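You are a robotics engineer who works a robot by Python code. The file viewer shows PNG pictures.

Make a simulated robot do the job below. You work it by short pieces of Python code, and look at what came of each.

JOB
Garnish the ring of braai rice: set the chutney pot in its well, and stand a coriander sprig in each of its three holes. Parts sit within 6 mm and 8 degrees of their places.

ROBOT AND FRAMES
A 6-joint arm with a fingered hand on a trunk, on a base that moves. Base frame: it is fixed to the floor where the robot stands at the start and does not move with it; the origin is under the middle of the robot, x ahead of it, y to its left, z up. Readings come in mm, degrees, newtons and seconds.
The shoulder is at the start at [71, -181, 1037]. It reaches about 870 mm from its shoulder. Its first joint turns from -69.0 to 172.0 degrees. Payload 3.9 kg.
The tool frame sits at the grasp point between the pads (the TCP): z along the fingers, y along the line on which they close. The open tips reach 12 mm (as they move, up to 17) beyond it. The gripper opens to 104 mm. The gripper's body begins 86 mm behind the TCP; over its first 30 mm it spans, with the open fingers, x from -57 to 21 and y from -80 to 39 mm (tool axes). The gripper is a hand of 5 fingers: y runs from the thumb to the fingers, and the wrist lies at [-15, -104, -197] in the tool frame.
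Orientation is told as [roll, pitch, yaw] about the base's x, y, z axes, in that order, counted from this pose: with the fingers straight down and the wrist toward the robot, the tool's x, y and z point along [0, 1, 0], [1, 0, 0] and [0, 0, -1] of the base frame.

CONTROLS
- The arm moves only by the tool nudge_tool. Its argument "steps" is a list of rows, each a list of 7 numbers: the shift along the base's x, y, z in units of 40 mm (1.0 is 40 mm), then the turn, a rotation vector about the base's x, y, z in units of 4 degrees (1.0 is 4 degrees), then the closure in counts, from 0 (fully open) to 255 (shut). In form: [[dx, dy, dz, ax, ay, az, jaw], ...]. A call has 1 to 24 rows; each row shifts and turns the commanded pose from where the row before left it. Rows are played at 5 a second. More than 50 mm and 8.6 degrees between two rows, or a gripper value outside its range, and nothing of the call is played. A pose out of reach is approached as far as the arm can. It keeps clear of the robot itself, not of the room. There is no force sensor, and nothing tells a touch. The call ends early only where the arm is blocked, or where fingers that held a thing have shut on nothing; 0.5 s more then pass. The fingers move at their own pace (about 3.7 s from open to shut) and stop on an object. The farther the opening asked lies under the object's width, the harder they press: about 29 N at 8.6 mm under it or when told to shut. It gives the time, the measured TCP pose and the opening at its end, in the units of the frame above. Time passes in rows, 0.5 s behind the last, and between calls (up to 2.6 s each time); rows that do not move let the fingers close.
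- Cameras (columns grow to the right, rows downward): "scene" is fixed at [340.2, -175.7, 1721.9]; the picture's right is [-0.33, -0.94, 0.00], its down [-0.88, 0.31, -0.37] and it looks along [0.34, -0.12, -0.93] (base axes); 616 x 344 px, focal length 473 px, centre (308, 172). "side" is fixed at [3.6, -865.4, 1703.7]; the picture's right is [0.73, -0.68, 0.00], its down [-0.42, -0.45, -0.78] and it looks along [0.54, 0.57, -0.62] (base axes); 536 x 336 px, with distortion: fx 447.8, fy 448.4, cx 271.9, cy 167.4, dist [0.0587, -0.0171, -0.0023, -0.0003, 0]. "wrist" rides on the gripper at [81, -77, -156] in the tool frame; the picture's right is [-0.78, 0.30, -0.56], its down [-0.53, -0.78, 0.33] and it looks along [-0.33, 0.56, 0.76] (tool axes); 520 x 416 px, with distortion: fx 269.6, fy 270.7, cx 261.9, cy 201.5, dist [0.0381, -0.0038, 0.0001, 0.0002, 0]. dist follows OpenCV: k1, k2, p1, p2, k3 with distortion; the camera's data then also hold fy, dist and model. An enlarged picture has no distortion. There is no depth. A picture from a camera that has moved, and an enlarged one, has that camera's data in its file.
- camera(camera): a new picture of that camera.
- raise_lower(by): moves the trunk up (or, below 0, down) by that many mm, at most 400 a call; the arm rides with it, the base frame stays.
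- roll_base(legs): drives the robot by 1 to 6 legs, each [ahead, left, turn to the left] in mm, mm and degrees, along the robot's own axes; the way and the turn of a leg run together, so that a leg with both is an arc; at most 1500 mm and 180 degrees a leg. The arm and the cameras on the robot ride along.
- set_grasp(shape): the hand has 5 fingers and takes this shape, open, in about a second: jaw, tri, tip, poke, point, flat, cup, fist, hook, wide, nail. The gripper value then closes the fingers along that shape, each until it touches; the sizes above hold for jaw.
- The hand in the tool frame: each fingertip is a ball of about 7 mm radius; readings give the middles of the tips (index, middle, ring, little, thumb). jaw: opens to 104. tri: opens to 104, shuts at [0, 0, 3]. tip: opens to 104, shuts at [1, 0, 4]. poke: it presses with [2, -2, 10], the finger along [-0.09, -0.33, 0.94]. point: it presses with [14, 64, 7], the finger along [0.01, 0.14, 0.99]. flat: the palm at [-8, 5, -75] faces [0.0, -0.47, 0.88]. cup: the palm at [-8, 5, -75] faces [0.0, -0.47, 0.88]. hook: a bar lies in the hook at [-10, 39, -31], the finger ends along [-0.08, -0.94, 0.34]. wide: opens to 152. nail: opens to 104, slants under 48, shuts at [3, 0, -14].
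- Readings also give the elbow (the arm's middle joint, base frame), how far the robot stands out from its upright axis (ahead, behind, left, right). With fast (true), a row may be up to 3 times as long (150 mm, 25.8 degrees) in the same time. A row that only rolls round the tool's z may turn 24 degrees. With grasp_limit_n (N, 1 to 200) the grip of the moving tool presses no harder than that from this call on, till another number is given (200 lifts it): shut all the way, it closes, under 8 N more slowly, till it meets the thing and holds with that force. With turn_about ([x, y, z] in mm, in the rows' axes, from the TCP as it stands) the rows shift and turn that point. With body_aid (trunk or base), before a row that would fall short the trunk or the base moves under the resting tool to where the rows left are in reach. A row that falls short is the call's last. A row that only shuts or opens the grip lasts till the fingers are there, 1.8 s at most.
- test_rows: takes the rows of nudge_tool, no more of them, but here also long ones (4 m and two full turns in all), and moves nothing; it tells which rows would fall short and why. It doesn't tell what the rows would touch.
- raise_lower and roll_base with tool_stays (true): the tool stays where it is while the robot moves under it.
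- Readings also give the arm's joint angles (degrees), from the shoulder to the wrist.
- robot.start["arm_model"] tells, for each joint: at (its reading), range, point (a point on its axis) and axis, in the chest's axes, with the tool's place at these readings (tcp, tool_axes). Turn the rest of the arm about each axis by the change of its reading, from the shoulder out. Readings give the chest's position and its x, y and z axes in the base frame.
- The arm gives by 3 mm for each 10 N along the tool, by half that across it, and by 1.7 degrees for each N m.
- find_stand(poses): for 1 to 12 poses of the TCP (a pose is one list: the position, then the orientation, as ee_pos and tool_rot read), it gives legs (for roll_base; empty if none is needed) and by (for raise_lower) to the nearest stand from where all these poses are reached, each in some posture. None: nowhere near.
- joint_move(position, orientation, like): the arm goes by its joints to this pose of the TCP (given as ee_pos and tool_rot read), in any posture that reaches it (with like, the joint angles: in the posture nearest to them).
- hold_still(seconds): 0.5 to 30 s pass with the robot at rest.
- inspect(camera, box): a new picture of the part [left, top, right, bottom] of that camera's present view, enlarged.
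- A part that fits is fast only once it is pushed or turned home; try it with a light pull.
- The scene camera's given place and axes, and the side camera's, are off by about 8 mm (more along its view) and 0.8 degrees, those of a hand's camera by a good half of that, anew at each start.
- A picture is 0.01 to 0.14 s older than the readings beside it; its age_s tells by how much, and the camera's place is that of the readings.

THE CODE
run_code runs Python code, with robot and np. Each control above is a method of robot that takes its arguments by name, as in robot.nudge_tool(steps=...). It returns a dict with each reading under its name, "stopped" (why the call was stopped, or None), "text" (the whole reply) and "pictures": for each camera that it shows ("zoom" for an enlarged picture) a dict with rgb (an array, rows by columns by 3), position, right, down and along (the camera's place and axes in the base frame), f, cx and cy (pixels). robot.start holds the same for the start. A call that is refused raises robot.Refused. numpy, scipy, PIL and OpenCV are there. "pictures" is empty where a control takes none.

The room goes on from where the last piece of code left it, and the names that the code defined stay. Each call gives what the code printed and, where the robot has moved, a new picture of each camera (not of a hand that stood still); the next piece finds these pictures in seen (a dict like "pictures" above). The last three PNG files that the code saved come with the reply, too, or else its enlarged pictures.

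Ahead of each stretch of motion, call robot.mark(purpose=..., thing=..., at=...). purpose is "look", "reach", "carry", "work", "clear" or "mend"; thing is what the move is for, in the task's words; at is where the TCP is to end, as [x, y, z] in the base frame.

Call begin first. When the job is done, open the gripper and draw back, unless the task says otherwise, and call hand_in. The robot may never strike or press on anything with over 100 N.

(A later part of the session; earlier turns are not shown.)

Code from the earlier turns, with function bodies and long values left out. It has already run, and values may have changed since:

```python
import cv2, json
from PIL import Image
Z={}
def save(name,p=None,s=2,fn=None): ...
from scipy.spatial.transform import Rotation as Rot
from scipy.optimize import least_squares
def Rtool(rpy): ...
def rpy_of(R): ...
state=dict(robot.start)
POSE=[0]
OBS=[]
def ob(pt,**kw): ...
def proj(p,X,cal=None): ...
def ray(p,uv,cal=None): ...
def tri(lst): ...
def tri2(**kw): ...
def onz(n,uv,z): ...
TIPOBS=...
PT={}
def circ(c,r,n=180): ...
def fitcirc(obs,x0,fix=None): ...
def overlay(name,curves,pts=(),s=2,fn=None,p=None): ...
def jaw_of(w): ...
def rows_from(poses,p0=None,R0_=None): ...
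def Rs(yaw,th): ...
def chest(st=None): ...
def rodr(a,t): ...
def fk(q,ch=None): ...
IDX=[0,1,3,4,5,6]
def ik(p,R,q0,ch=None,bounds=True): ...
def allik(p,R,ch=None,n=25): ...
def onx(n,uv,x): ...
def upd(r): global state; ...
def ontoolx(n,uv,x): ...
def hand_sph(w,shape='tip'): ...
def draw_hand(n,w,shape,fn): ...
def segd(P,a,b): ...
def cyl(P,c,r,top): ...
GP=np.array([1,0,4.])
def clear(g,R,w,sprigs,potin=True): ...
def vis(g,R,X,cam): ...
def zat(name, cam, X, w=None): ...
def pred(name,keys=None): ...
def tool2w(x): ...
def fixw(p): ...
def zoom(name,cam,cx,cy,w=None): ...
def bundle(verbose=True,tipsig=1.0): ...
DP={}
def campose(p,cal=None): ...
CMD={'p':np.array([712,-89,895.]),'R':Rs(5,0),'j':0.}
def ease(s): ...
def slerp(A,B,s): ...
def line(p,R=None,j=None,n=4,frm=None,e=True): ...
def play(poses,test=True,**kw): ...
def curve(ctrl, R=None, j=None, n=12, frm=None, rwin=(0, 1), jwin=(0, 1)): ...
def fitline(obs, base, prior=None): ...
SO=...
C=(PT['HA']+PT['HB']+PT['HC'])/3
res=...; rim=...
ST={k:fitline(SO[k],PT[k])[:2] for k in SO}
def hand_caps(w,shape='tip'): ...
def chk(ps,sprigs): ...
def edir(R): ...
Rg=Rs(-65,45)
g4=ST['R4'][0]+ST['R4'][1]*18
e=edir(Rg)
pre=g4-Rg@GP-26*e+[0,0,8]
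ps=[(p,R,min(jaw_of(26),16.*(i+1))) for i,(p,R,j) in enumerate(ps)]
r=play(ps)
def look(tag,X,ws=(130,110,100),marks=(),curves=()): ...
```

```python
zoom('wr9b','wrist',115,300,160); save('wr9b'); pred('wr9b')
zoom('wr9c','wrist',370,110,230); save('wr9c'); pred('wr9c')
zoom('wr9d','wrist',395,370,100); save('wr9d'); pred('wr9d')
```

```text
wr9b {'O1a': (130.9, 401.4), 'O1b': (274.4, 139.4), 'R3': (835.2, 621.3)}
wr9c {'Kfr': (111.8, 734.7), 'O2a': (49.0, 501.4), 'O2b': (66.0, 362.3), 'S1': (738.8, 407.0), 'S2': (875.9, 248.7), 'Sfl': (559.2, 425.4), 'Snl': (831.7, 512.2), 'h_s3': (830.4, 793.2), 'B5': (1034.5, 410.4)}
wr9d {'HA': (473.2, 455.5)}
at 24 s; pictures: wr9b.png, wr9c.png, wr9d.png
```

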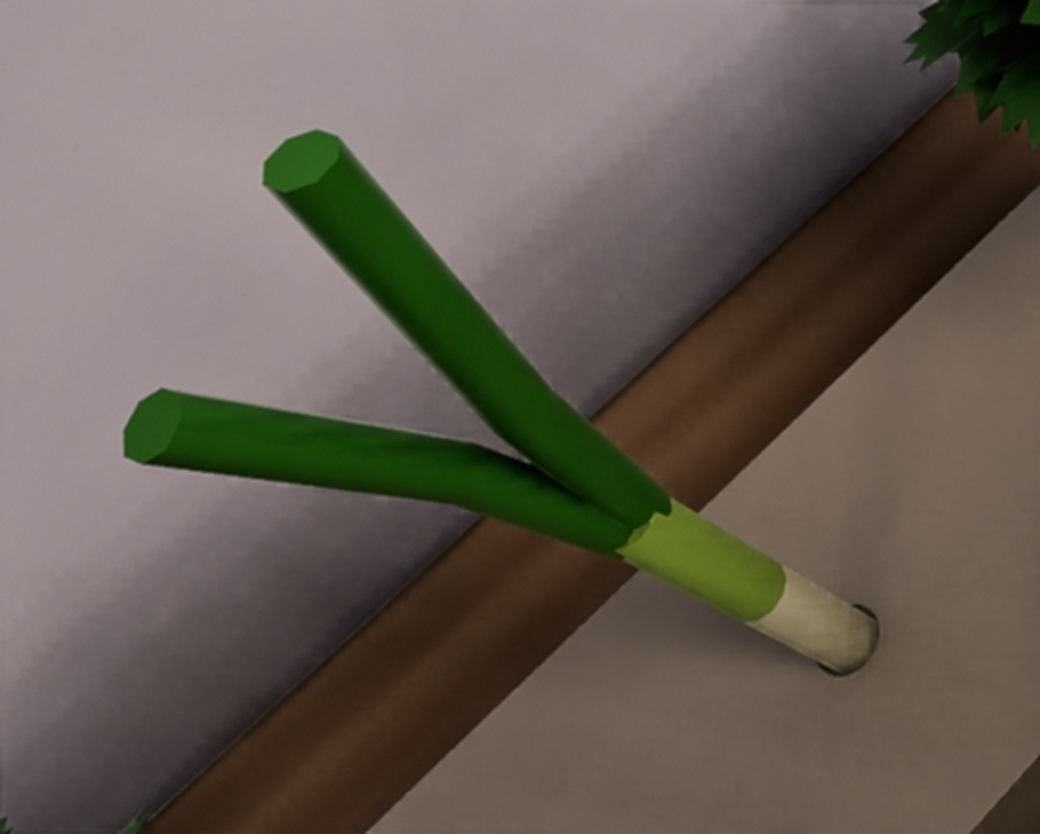

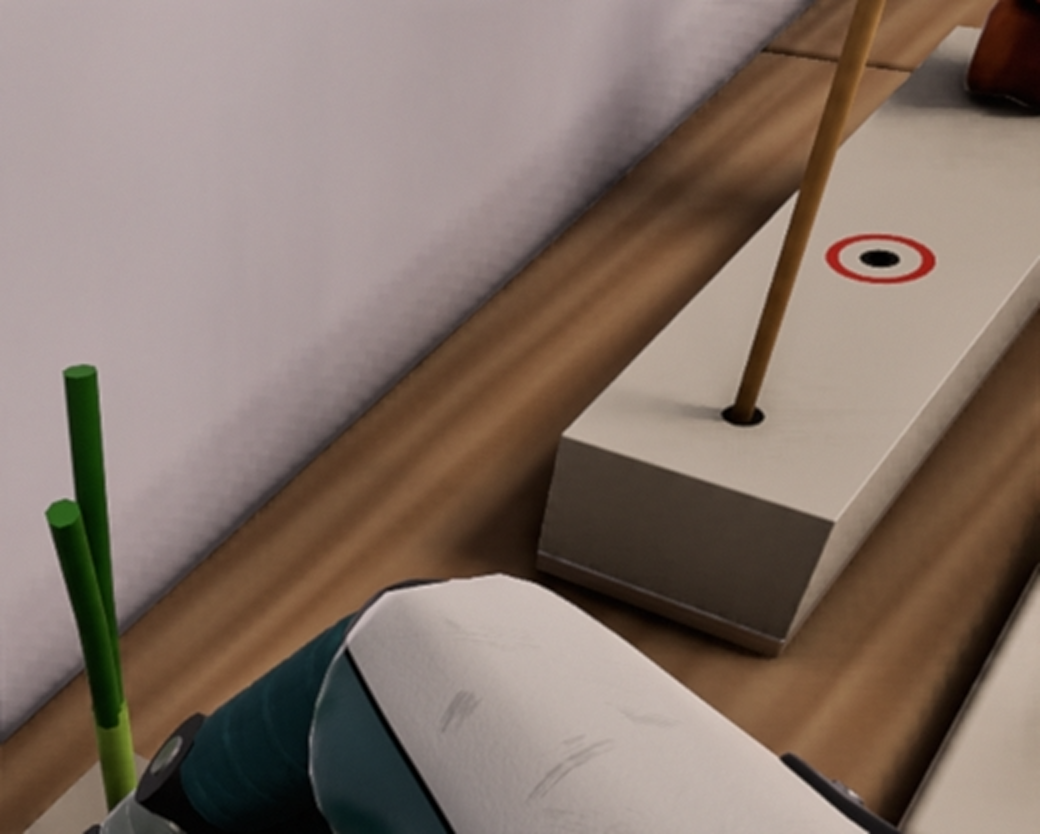

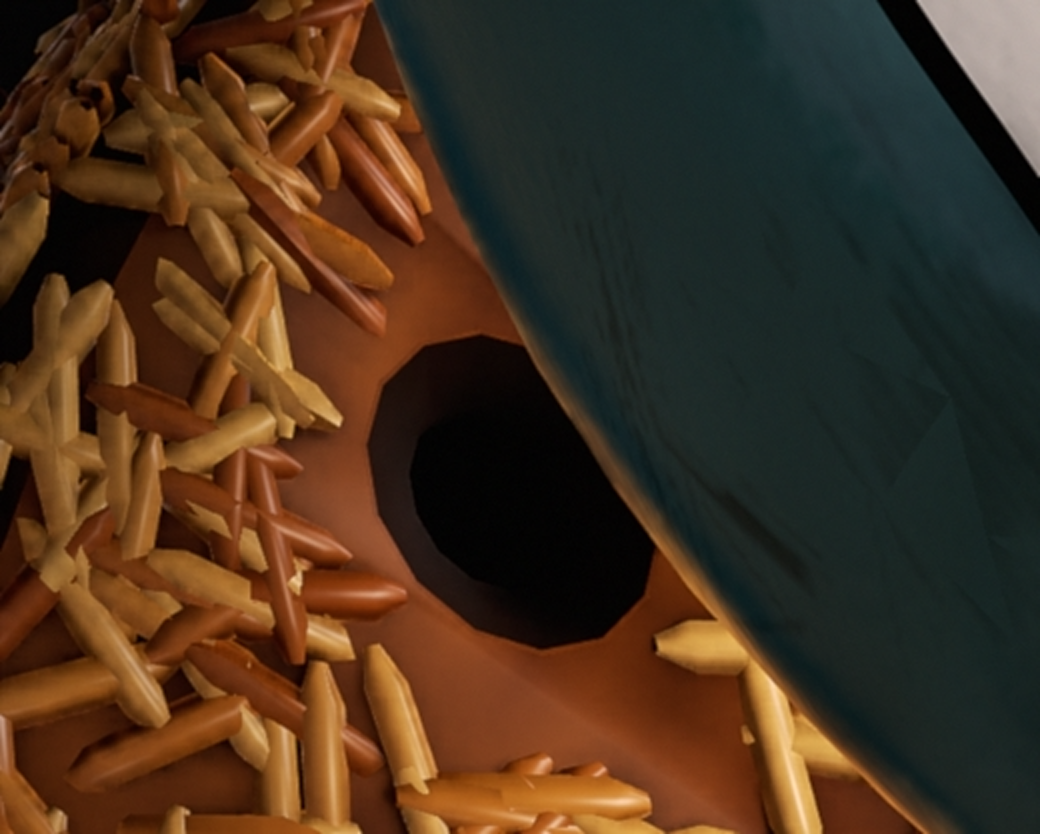

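```python
ob('R4',wr9=(483,505)); ob('O1a',wr9b=(153,426)); ob('O1b',wr9b=(302,161)); ob('R3',wr9b=(847,639)); ob('O2a',wr9c=(62,513)); ob('O2b',wr9c=(80,372))
ob('S1',wr9c=(742.5,416)); ob('S2',wr9c=(880,258.5)); ob('Sfl',wr9c=(562,434)); ob('Snl',wr9c=(835,521)); ob('HA',wr9d=(510.5,491.5))
ob('h_s1',sc9=(1004,525),si9=(454,393.5)); ob('h_s2',sc9=(965,616),si9=(357,365.5)); ob('h_s3',sc9=(945,432),si9=(476.5,307)); ob('h_s4',sc9=(906,522.5),si9=(379,279))
TIPOBS+= [('wr9',0,(683,288)),('sc9',0,(726,309)),('wr4',1,(663,114)),('wr4',0,(575,44))]
bundle()
SO['R4']['wr9']=[(480,500),(450,435)]
ST={k:fitline(SO[k],PT[k])[:2] for k in SO}; print(ST,fitline(SO['R4'],PT['R4'])[2])
def truepose():
    d=DP[POSE[0]]; return np.array(state['ee_pos'])+d[:3],Rot.from_rotvec(np.radians(d[3:])).as_matrix()@Rtool(state['tool_rot'])
tp,tR=truepose(); print('true',tp,'cmd',CMD['p'],tp-CMD['p'])
X,res=tri2(wr9=(683,288),sc9=(726,309)); print('index tip tool',(X-tp)@tR,res)
for nm,kw in [('iDIP',dict(wr9=(715,153),sc9=(770,258))),('iPIP',dict(wr9=(842,17),sc9=(838,237))),('mDIP',dict(wr9=(853,346),sc9=(759,381)))]:
    X,res=tri2(**kw); print(nm,(X-tp)@tR,res)
print('thumb IP',ontoolx('wr9',(585,646),10))
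```

```text
cost 62.90623754071122
scene [-3.27  0.95  4.47  0.04  0.08  0.1 ] [0.84 0.92 1.02 0.06 0.05 0.07]
side [ 0.79 -4.91 -6.21  0.18 -0.13  0.  ] [1.18 1.13 1.35 0.05 0.06 0.07]
wrist [ 0.7  -0.43  2.73 -0.03  0.2   0.12] [0.44 0.4  0.63 0.07 0.07 0.08]
HA [ 700.36 -295.8   833.1 ] [0.53 0.39 0.62]
HB [ 615.15 -246.19  833.07] [0.51 0.38 0.62]
HC [ 614.67 -344.91  833.09] [0.52 0.4  0.62]
Kb [ 798.1  -378.43  782.24] [0.71 0.45 0.77]
Kbl [798.78 -69.48 782.68] [0.73 0.51 0.83]
Kfl [848.26 -69.05 811.22] [0.76 0.52 0.66]
Kfr [ 847.02 -378.67  811.22] [0.67 0.47 0.66]
Knl [798.42 -68.96 811.24] [0.67 0.48 0.66]
Knr [ 797.4  -378.39  811.07] [0.64 0.45 0.66]
R1 [823.39 -93.76 811.12] [0.67 0.48 0.66]
R2 [ 823.21 -158.88  811.18] [0.63 0.45 0.66]
R3 [ 822.9  -223.8   811.19] [0.62 0.44 0.66]
R4 [ 822.57 -288.73  811.17] [0.61 0.43 0.66]
R5 [ 822.46 -353.8   811.26] [0.64 0.45 0.66]
h_s1 [ -25.48    0.46 -115.95] [0.33 0.4  0.53]
h_s2 [ -25.49  -24.18 -134.16] [0.34 0.41 0.56]
h_s3 [  -1.01    0.41 -116.19] [0.34 0.4  0.55]
h_s4 [  -1.15  -24.24 -134.59] [0.36 0.42 0.66]
pose 0 [-0.45  0.15  0.35  0.01  0.    0.06] rep [-1.93  1.    0.23] [ 0.    0.07 -0.  ]
pose 2 [-0.02 -0.28 -0.81  0.08  0.01 -0.  ] rep [-0.56 -0.74 -0.86] [ 0.04  0.01 -0.02]
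pose 3 [-0.21  0.14  0.12 -0.09 -0.1  -0.01] rep [-1.37  0.93 -0.92] [-0.13 -0.17  0.03]
pose 4 [-0.21 -0.41  0.09 -0.   -0.05  0.04] rep [-1.   -1.72  0.28] [-0.16 -0.13  0.05]
pose 6 [-1.04  0.12 -0.23 -0.03  0.02 -0.02] rep [-1.86  0.54  0.03] [-0.05 -0.09  0.03]
pose 9 [-0.83  0.23 -0.14  0.01 -0.09  0.01] rep [-1.81  0.45  0.14] [ 0.05 -0.22  0.04]
pose 10 [ 0.5   0.16  0.5  -0.11  0.02 -0.06] rep [0.08 0.49 0.58] [-0.18  0.04 -0.09]
{'pot': array([715.86, -86.98, 844.4 ,  27.94])}
res tip1 si_h [ 1.69 -0.77]
res tip3 si_h [-0.73 -0.51]
res tip4 si_h [ 0.47 -0.89]
res tip0 wr_t [0.98 0.07]
res tip1 wr_t [ 1.52 -0.94]
res tip2 wr_t [1.82 0.27]
res tip1 si2 [-0.7   0.44]
res tip1 wr4 [-0.82  0.5 ]
res tip0 wr4 [-1.61  0.86]
res pot wr3 [-0.06  0.07  0.19 -0.37 -0.11 -0.74]
{'R4': (array([ 824.23, -289.28,  811.17]), array([ 0.  , -0.02,  1.  ])), 'R2': (array([ 822.85, -159.75,  811.18]), array([-0.01, -0.03,  1.  ])), 'R1': (array([823.31, -94.09, 811.12]), array([-0.12, -0.04,  1.  ]))} [-0.1  -0.19  0.13  0.04 -0.09  0.03  0.11 -0.07  0.14 -0.37  0.15  0.32  0.11 -0.23]
true [ 798.5  -301.74  840.7 ] cmd [ 797.6  -302.7   840.53] [0.9  0.97 0.17]
index tip tool [ 0.75 19.35  1.91] [0.14 0.14]
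iDIP [ 7.83 30.55 -8.96] [0.06 0.06]
iPIP [ 11.39  36.69 -33.91] [0.06 0.06]
mDIP [ -3.36   4.81 -30.43] [0.12 0.12]
thumb IP [ 10.   -31.26 -19.91]
at 24 s; pictures: none, as the robot has not moved
```

```python
GP=np.array([0.3,0,2.8])
g4=ST['R4'][0]+ST['R4'][1]*16
tgt=CMD['p']+(g4-(tp+tR@GP))
ps=curve([tgt-12*e,tgt],j=jaw_of(16),n=5)
robot.mark(purpose='reach',thing='coriander sprig',at=[float(a) for a in tgt])
r=play(ps)
if r:
    tips=[tool2w(state['fingertips'][i]) for i in (0,4)]; print(tips,g4,(tips[0]+tips[1])/2-g4)
    look('10',g4,ws=(170,130,110),marks=tips+[g4])
```

```text
clock: 25.6
ee_pos: [820.7, -290.8, 828.6]
tool_rot: [44.9, 0.0, -64.9]
opening: 16.0
shape: tip
fingertips: [[0.3, 11.1, 3.5], [-9.2, -4.4, -48.7], [-24.6, -7.6, -55.5], [-36.4, -7.6, -62.9], [-0.8, -10.5, 1.6]]
joint angles: [65.3, 13.7, 0.0, 59.8, -5.1, -57.9, 74.8]
elbow: [363.7, -155.9, 860.9]
joints allow a turn about the tool's z of: [40.0, -90.0]
trunk travel left (down, up): [-156.0, 301.0]
robot x, y, heading: [20.5, 101.0, 0.2]
stands out: [820.0, 302.0, 284.0, 465.0]
chest position: [56.7, 98.8, 1045.6]
chest axes: [[0.9713, 0.0024, -0.2379], [-0.0017, 1.0, 0.0028], [0.2379, -0.0023, 0.9713]]
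stopped None cmd [ 821.42 -291.52  828.77] [ 45.   0. -65.] err [-0.72  0.72 -0.17] [-0.04  0.09  0.1 ]
[array([ 827.84, -299.71,  826.33]), array([ 816.76, -281.05,  826.9 ])] [ 824.31 -289.63  827.17] [-2.01 -0.76 -0.55]
wr10 {'R4': (538.5, 506.9), 'R5': (861.5, 155.1)}
sc10 {'Kb': (1012.5, 418.6), 'Kfr': (945.2, 184.8), 'Knr': (1017.9, 362.0), 'O1a': (255.9, 279.9), 'O1b': (333.3, 230.6), 'O2a': (865.8, 105.8), 'O2b': (921.9, 26.2), 'R2': (68.6, 553.7), 'R3': (343.3, 469.1), 'R4': (614.0, 385.9), 'R5': (880.7, 302.9), 'h_s1': (942.5, 503.9), 'h_s2': (903.0, 592.1), 'h_s3': (884.6, 411.6), 'h_s4': (843.9, 499.4)}
si10 {'HA': (279.5, 524.2), 'Kb': (698.4, 631.5), 'Kfr': (813.0, 482.7), 'Knr': (708.4, 563.4), 'O1a': (369.8, 31.4), 'O1b': (416.5, 31.8), 'O2a': (713.5, 244.4), 'O2b': (781.3, 232.1), 'R1': (78.8, 82.5), 'R2': (221.0, 173.8), 'R3': (370.2, 270.1), 'R4': (527.8, 372.0), 'R5': (695.4, 479.4), 'h_s1': (465.3, 388.3), 'h_s2': (370.3, 360.9), 'h_s3': (487.0, 303.3), 'h_s4': (392.1, 275.6), 'Kfl': (78.5, 18.0)}
at 26 s; pictures: scene, wrist, side, wr10_o.png, sc10_o.png, si10_o.png
```

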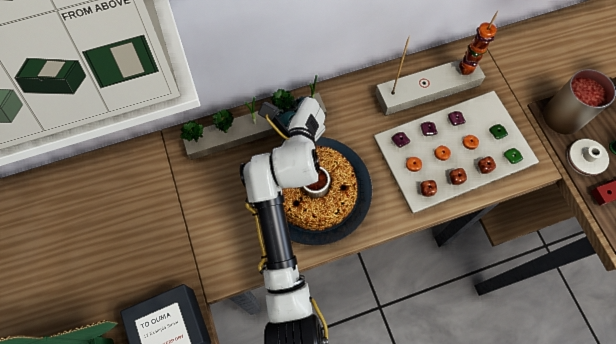

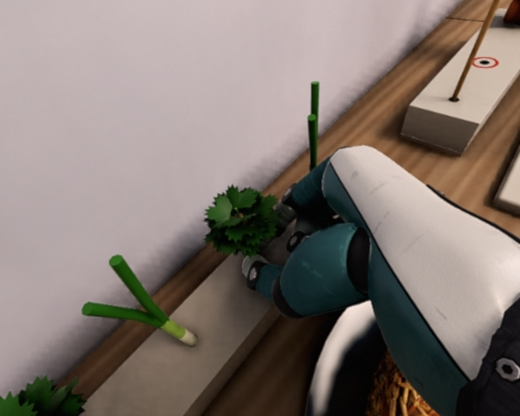

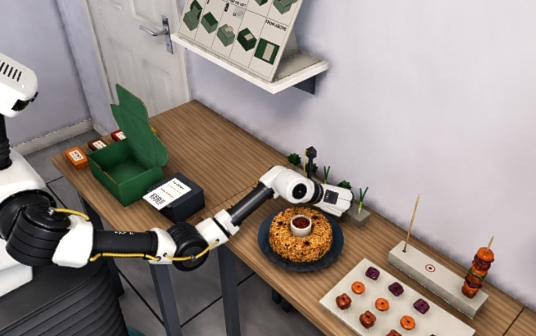

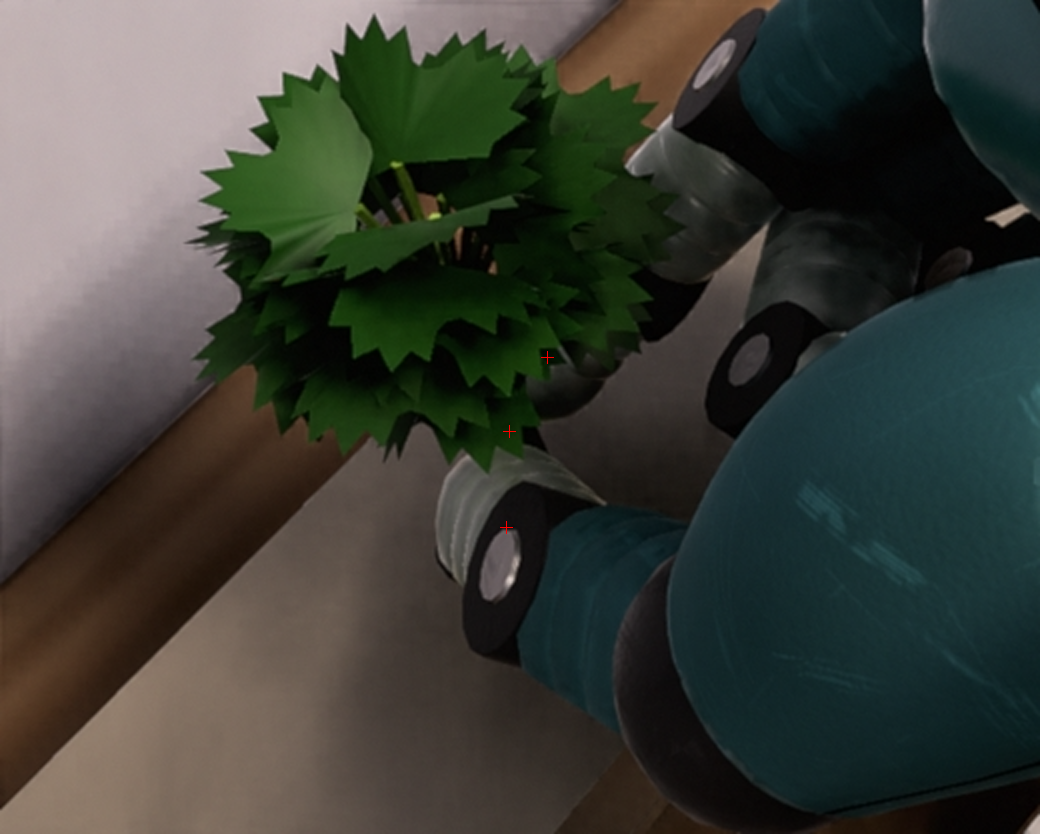

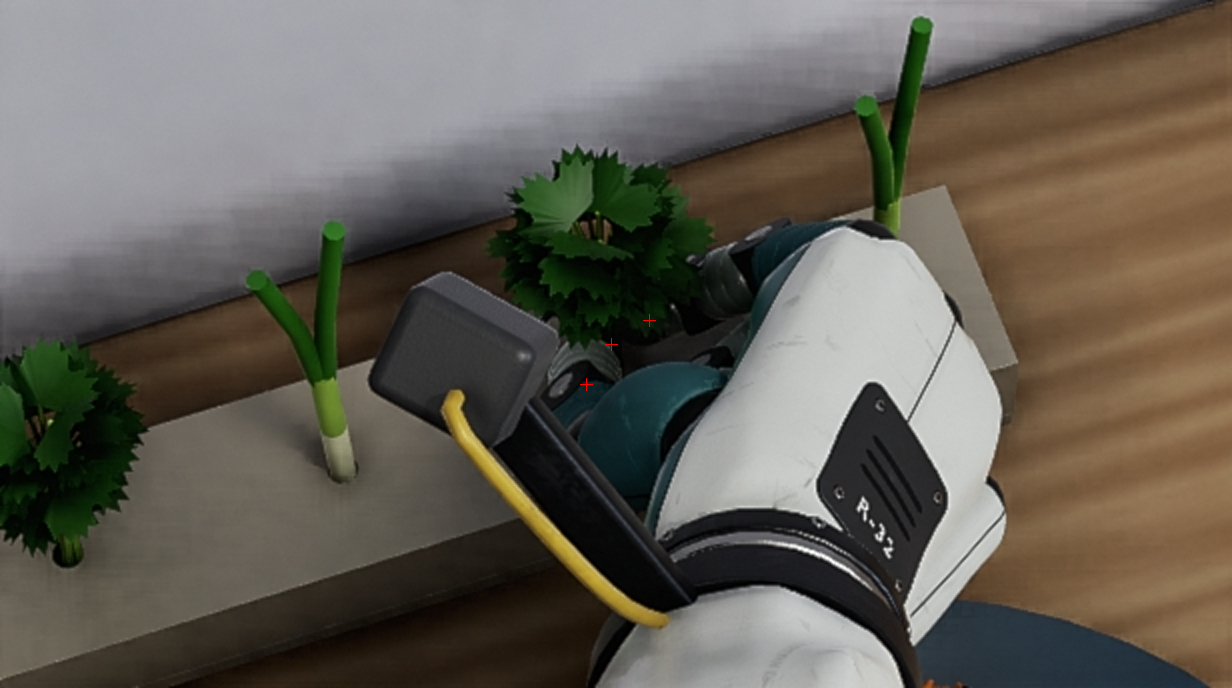

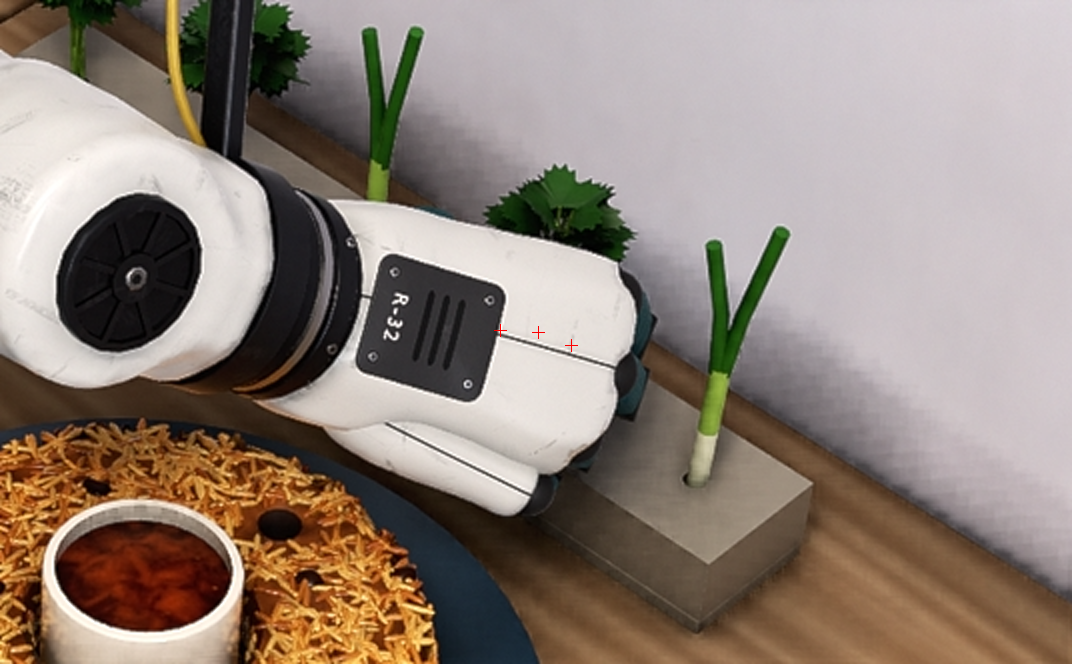

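```python
def fitpose(obs,verbose=True):
    # obs: list of (point, picture, uv2x); refines the present pose only
    k0=POSE[0]; ee=np.array(state['ee_pos']); Rt=Rtool(state['tool_rot'])
    def f(d):
        DP[k0]=d; dR=Rot.from_rotvec(np.radians(d[3:])).as_matrix(); r=[]
        for n,k,uv in obs:
            X=ee+d[:3]+dR@Rt@PT[n] if n.startswith('h_') else PT[n]; p=Z[k]
            r+=list((proj(p,X)-np.array(uv)/2)/p['f']*np.linalg.norm(X-p['position'])/0.25)
        return np.r_[r,d/np.array([1,1,1,.12,.12,.12])]
    s=least_squares(f,np.zeros(6)); DP[k0]=s.x
    for n,k,uv in obs: OBS.append((n,k,np.array(uv,float)/2))
    tp,tR=truepose()
    if verbose: print('d',s.x,'maxres',np.abs(s.fun[:-6]).max()*0.25,'true',tp,'true-cmd',tp-CMD['p'],Rot.from_matrix(tR@CMD['R'].T).as_rotvec(degrees=True))
    return tp,tR
def scr(k,*pts): return [('h_s%d'%(i+1),k,uv) for i,uv in enumerate(pts) if uv]
tp,tR=fitpose(scr('sc10',(938,498),(899,586),(880,405),(839,493))+scr('si10',(467.5,384),(373,356.5),(489.5,300),(394.5,272)))
print('stem in tool',(g4-tp)@tR)
def bright(n,fn=None,g=0.5):
    im=(255*(Z[n]['rgb']/255.)**g).astype(np.uint8); Image.fromarray(cv2.resize(im,None,fx=2,fy=2,interpolation=cv2.INTER_CUBIC)).save((fn or n)+'_b.png')
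zat('wr10b','wrist',g4,88); bright('wr10b')
rr=robot.camera(camera='wrist'); print({k:v for k,v in rr.items() if k!='pictures'})
```

```text
d [ 1.42  0.42  0.21 -0.01  0.04  0.  ] maxres 0.15081956239761007 true [ 822.12 -290.38  828.81] true-cmd [0.7  1.14 0.04] [-0.05  0.13  0.1 ]
stem in tool [0.47 0.25 2.79]
{'stopped': None, 'text': 'taken', 'taken': ''}
at 26 s; pictures: wr10b_b.png
```

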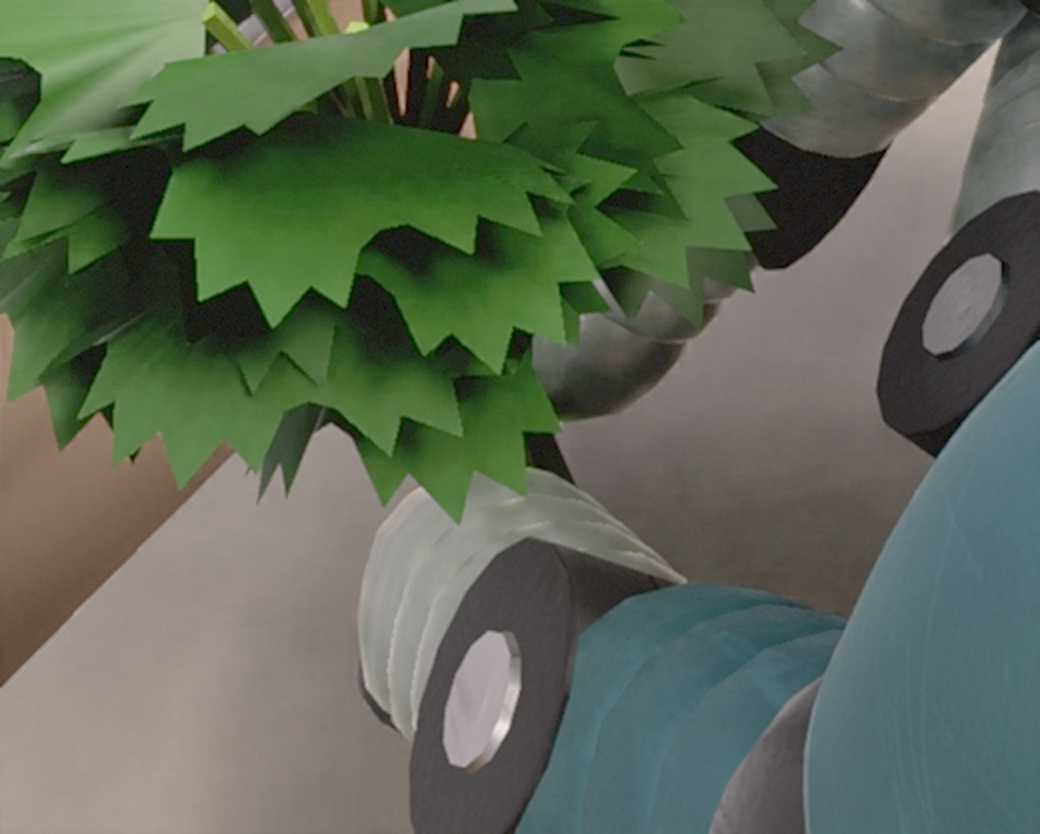

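```python
r=play([(CMD['p'],CMD['R'],255.)],grasp_limit_n=6)
tips=[tool2w(state['fingertips'][i]) for i in (0,4)]
look('11',g4,ws=(170,130,110),marks=tips+[g4])
```

```text
clock: 26.9
ee_pos: [820.7, -290.5, 828.9]
tool_rot: [44.9, 0.0, -64.9]
opening: 0.0
shape: tip
fingertips: [[1.0, 6.5, 5.7], [-9.7, -3.8, -51.6], [-25.2, -6.9, -59.3], [-35.7, -8.1, -66.4], [0.0, -8.3, 2.9]]
joint angles: [65.3, 13.7, 0.0, 59.8, -5.1, -57.9, 74.8]
elbow: [363.7, -155.9, 860.9]
joints allow a turn about the tool's z of: [40.0, -90.0]
trunk travel left (down, up): [-156.0, 301.0]
robot x, y, heading: [20.5, 101.0, 0.2]
stands out: [820.0, 302.0, 284.0, 465.0]
chest position: [56.6, 99.0, 1045.6]
chest axes: [[0.9713, 0.0024, -0.2378], [-0.0018, 1.0, 0.0027], [0.2378, -0.0021, 0.9713]]
stopped None cmd [ 821.42 -291.52  828.77] [ 45.   0. -65.] err [-0.72  1.02  0.13] [-0.04  0.09  0.1 ]
wr11 {'R4': (534.4, 506.1), 'R5': (856.7, 155.0)}
sc11 {'Kb': (1012.5, 418.6), 'Kfr': (945.2, 184.8), 'Knr': (1017.9, 362.0), 'O1a': (255.9, 279.9), 'O1b': (333.3, 230.6), 'O2a': (865.8, 105.8), 'O2b': (921.9, 26.2), 'R2': (68.6, 553.7), 'R3': (343.3, 469.1), 'R4': (614.0, 385.9), 'R5': (880.7, 302.9), 'h_s1': (941.2, 503.7), 'h_s2': (901.6, 591.9), 'h_s3': (883.2, 411.3), 'h_s4': (842.5, 499.2)}
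si11 {'HA': (279.5, 524.2), 'Kb': (698.4, 631.5), 'Kfr': (813.0, 482.7), 'Knr': (708.4, 563.4), 'O1a': (369.8, 31.4), 'O1b': (416.5, 31.8), 'O2a': (713.5, 244.4), 'O2b': (781.3, 232.1), 'R1': (78.8, 82.5), 'R2': (221.0, 173.8), 'R3': (370.2, 270.1), 'R4': (527.8, 372.0), 'R5': (695.4, 479.4), 'h_s1': (464.6, 387.0), 'h_s2': (369.6, 359.6), 'h_s3': (486.3, 302.0), 'h_s4': (391.4, 274.3), 'Kfl': (78.5, 18.0)}
at 27 s; pictures: scene, wrist, side, wr11_o.png, sc11_o.png, si11_o.png
```

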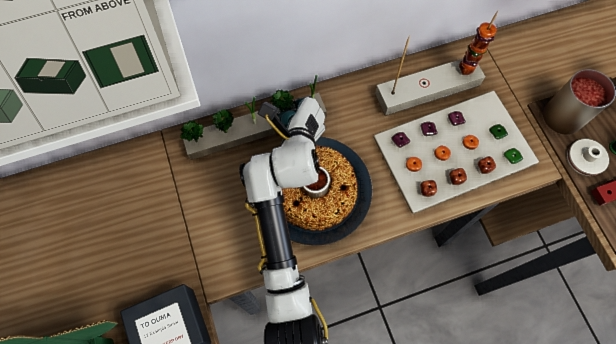

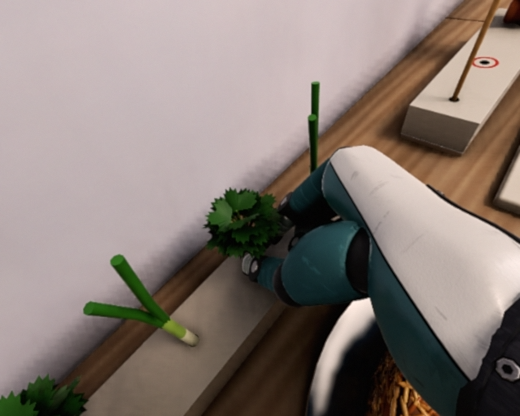

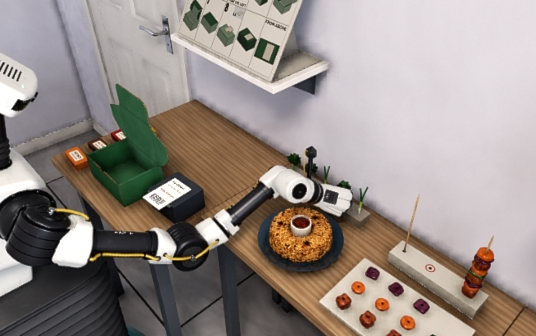

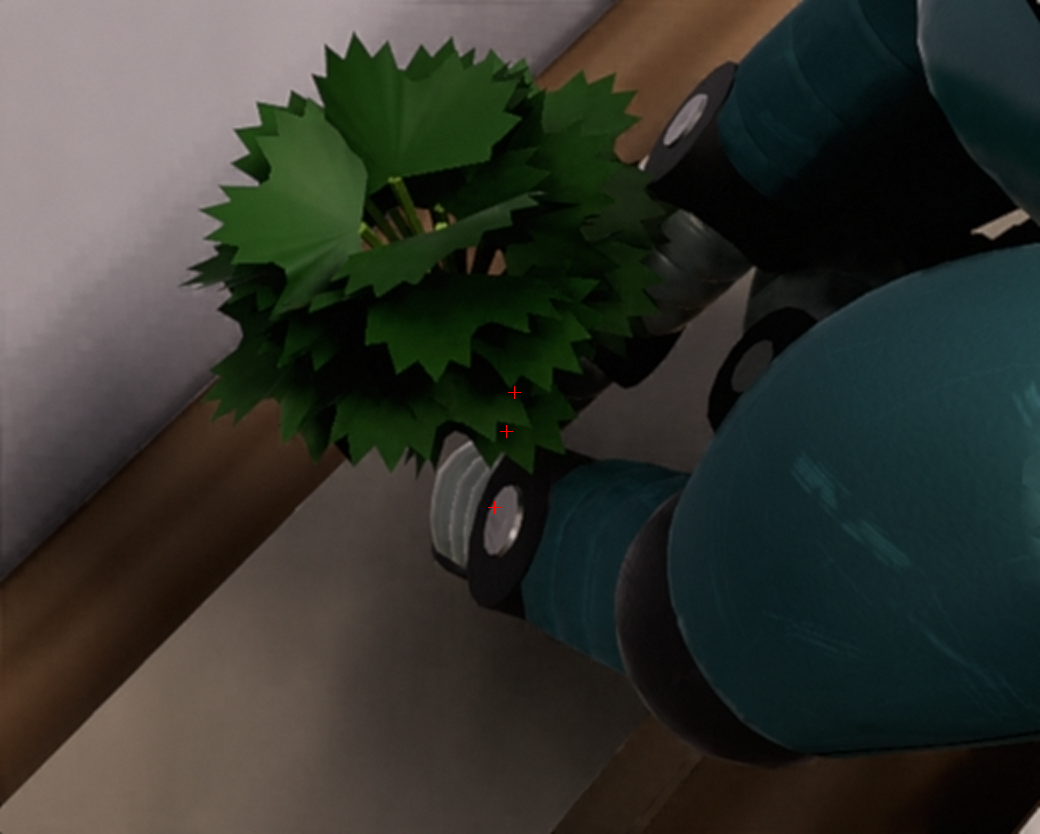

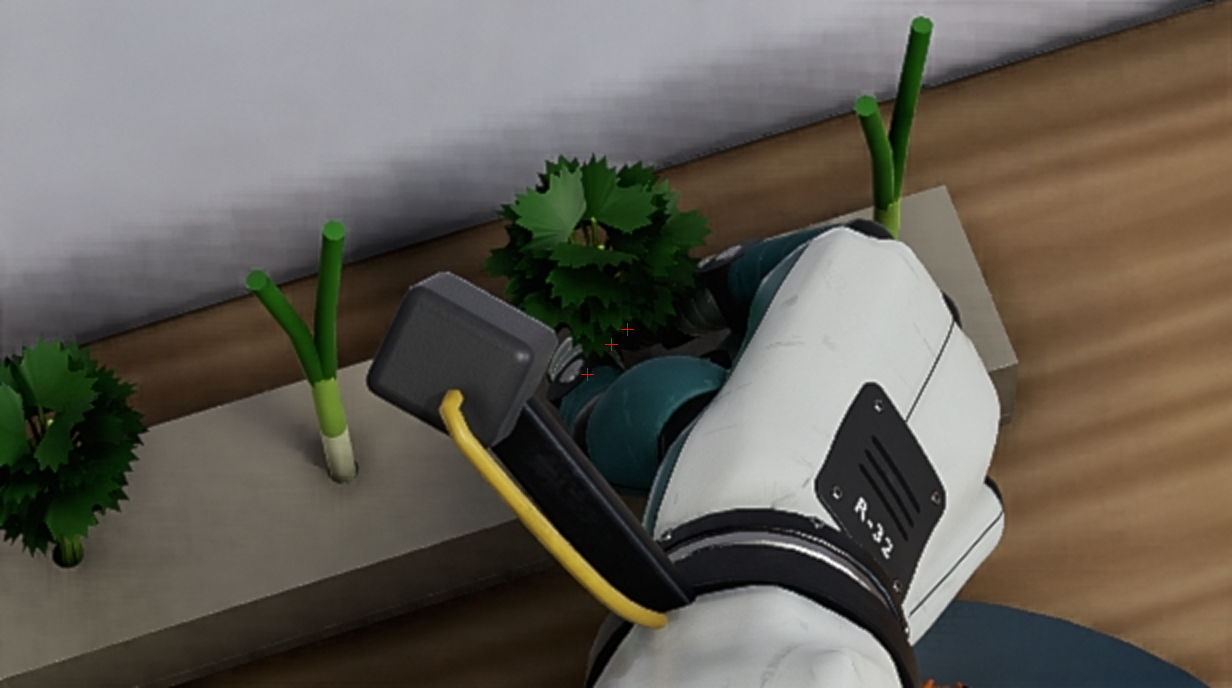

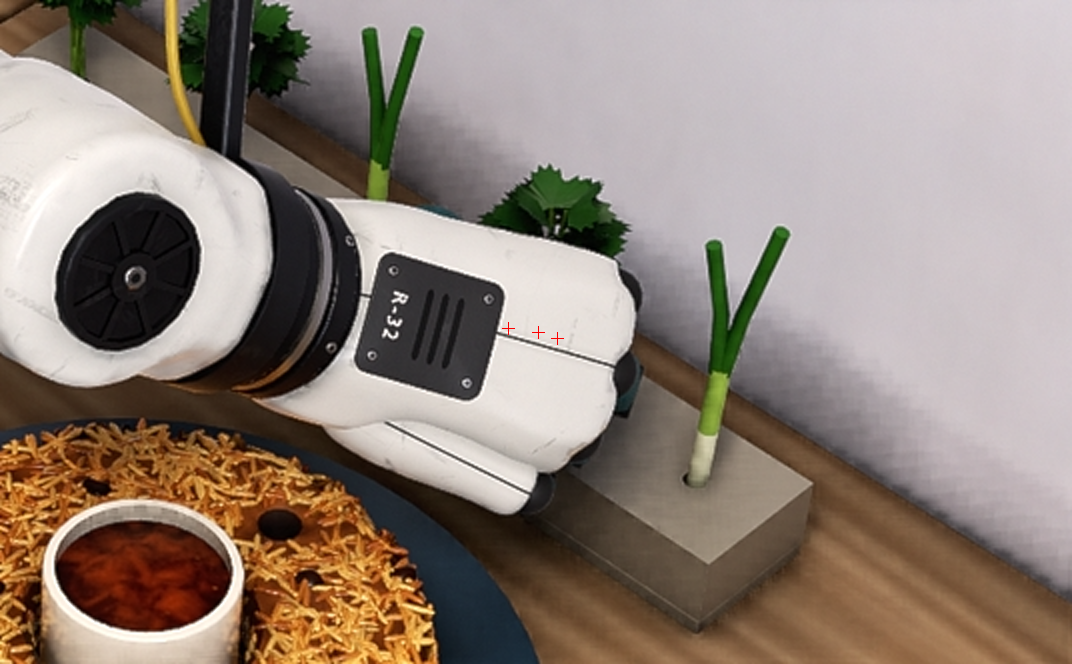

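```python
robot.mark(purpose='carry',thing='coriander sprig',at=[float(PT['HA'][0]),float(PT['HA'][1]),852])
r=play(line(CMD['p']+[0,0,40],n=6),grasp_limit_n=6)
tips=[tool2w(state['fingertips'][i]) for i in (0,4)]
look('12',g4+[0,0,40],ws=(170,130,110),marks=tips)
```

```text
clock: 28.5
ee_pos: [821.4, -291.5, 868.6]
tool_rot: [44.9, 0.0, -64.9]
opening: 0.0
shape: tip
fingertips: [[2.0, 6.5, 3.7], [-9.5, -2.2, -58.5], [-25.0, -3.9, -64.8], [-37.4, -5.6, -70.9], [-1.3, -8.7, 3.0]]
joint angles: [68.6, 14.0, 0.0, 61.3, -4.6, -62.6, 73.4]
elbow: [373.8, -157.6, 876.7]
joints allow a turn about the tool's z of: [40.0, -90.0]
trunk travel left (down, up): [-156.0, 301.0]
robot x, y, heading: [20.5, 101.0, 0.2]
stands out: [820.0, 302.0, 284.0, 466.0]
chest position: [56.7, 98.8, 1045.6]
chest axes: [[0.9713, 0.0023, -0.2379], [-0.0017, 1.0, 0.0028], [0.2379, -0.0023, 0.9713]]
stopped None cmd [ 821.42 -291.52  868.77] [ 45.   0. -65.] err [-0.02  0.02 -0.17] [-0.04  0.09  0.1 ]
wr12 {'Kfr': (832.8, 130.3), 'R4': (585.4, 631.2), 'R5': (865.2, 309.2)}
sc12 {'Kb': (1021.9, 503.4), 'Kfr': (954.6, 269.6), 'Knr': (1027.3, 446.8), 'O1a': (265.3, 364.7), 'O1b': (342.7, 315.4), 'O2a': (875.2, 190.6), 'O2b': (931.3, 111.0), 'R2': (78.0, 638.5), 'R3': (352.7, 553.9), 'R4': (623.4, 470.7), 'R5': (890.1, 387.7), 'h_s1': (958.4, 492.8), 'h_s2': (917.3, 582.4), 'h_s3': (898.1, 395.3), 'h_s4': (855.7, 484.4)}
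si12 {'HA': (269.5, 620.0), 'Kfr': (803.0, 578.5), 'Knr': (698.4, 659.2), 'O1a': (359.8, 127.2), 'O1b': (406.5, 127.6), 'O2a': (703.5, 340.2), 'O2b': (771.3, 327.9), 'R1': (68.8, 178.3), 'R2': (211.0, 269.6), 'R3': (360.2, 365.9), 'R4': (517.8, 467.8), 'R5': (685.4, 575.2), 'h_s1': (471.4, 376.2), 'h_s2': (374.5, 347.2), 'h_s3': (493.5, 289.6), 'h_s4': (396.7, 260.3), 'Kfl': (68.5, 113.8)}
at 29 s; pictures: scene, wrist, side, wr12_o.png, sc12_o.png, si12_o.png
```

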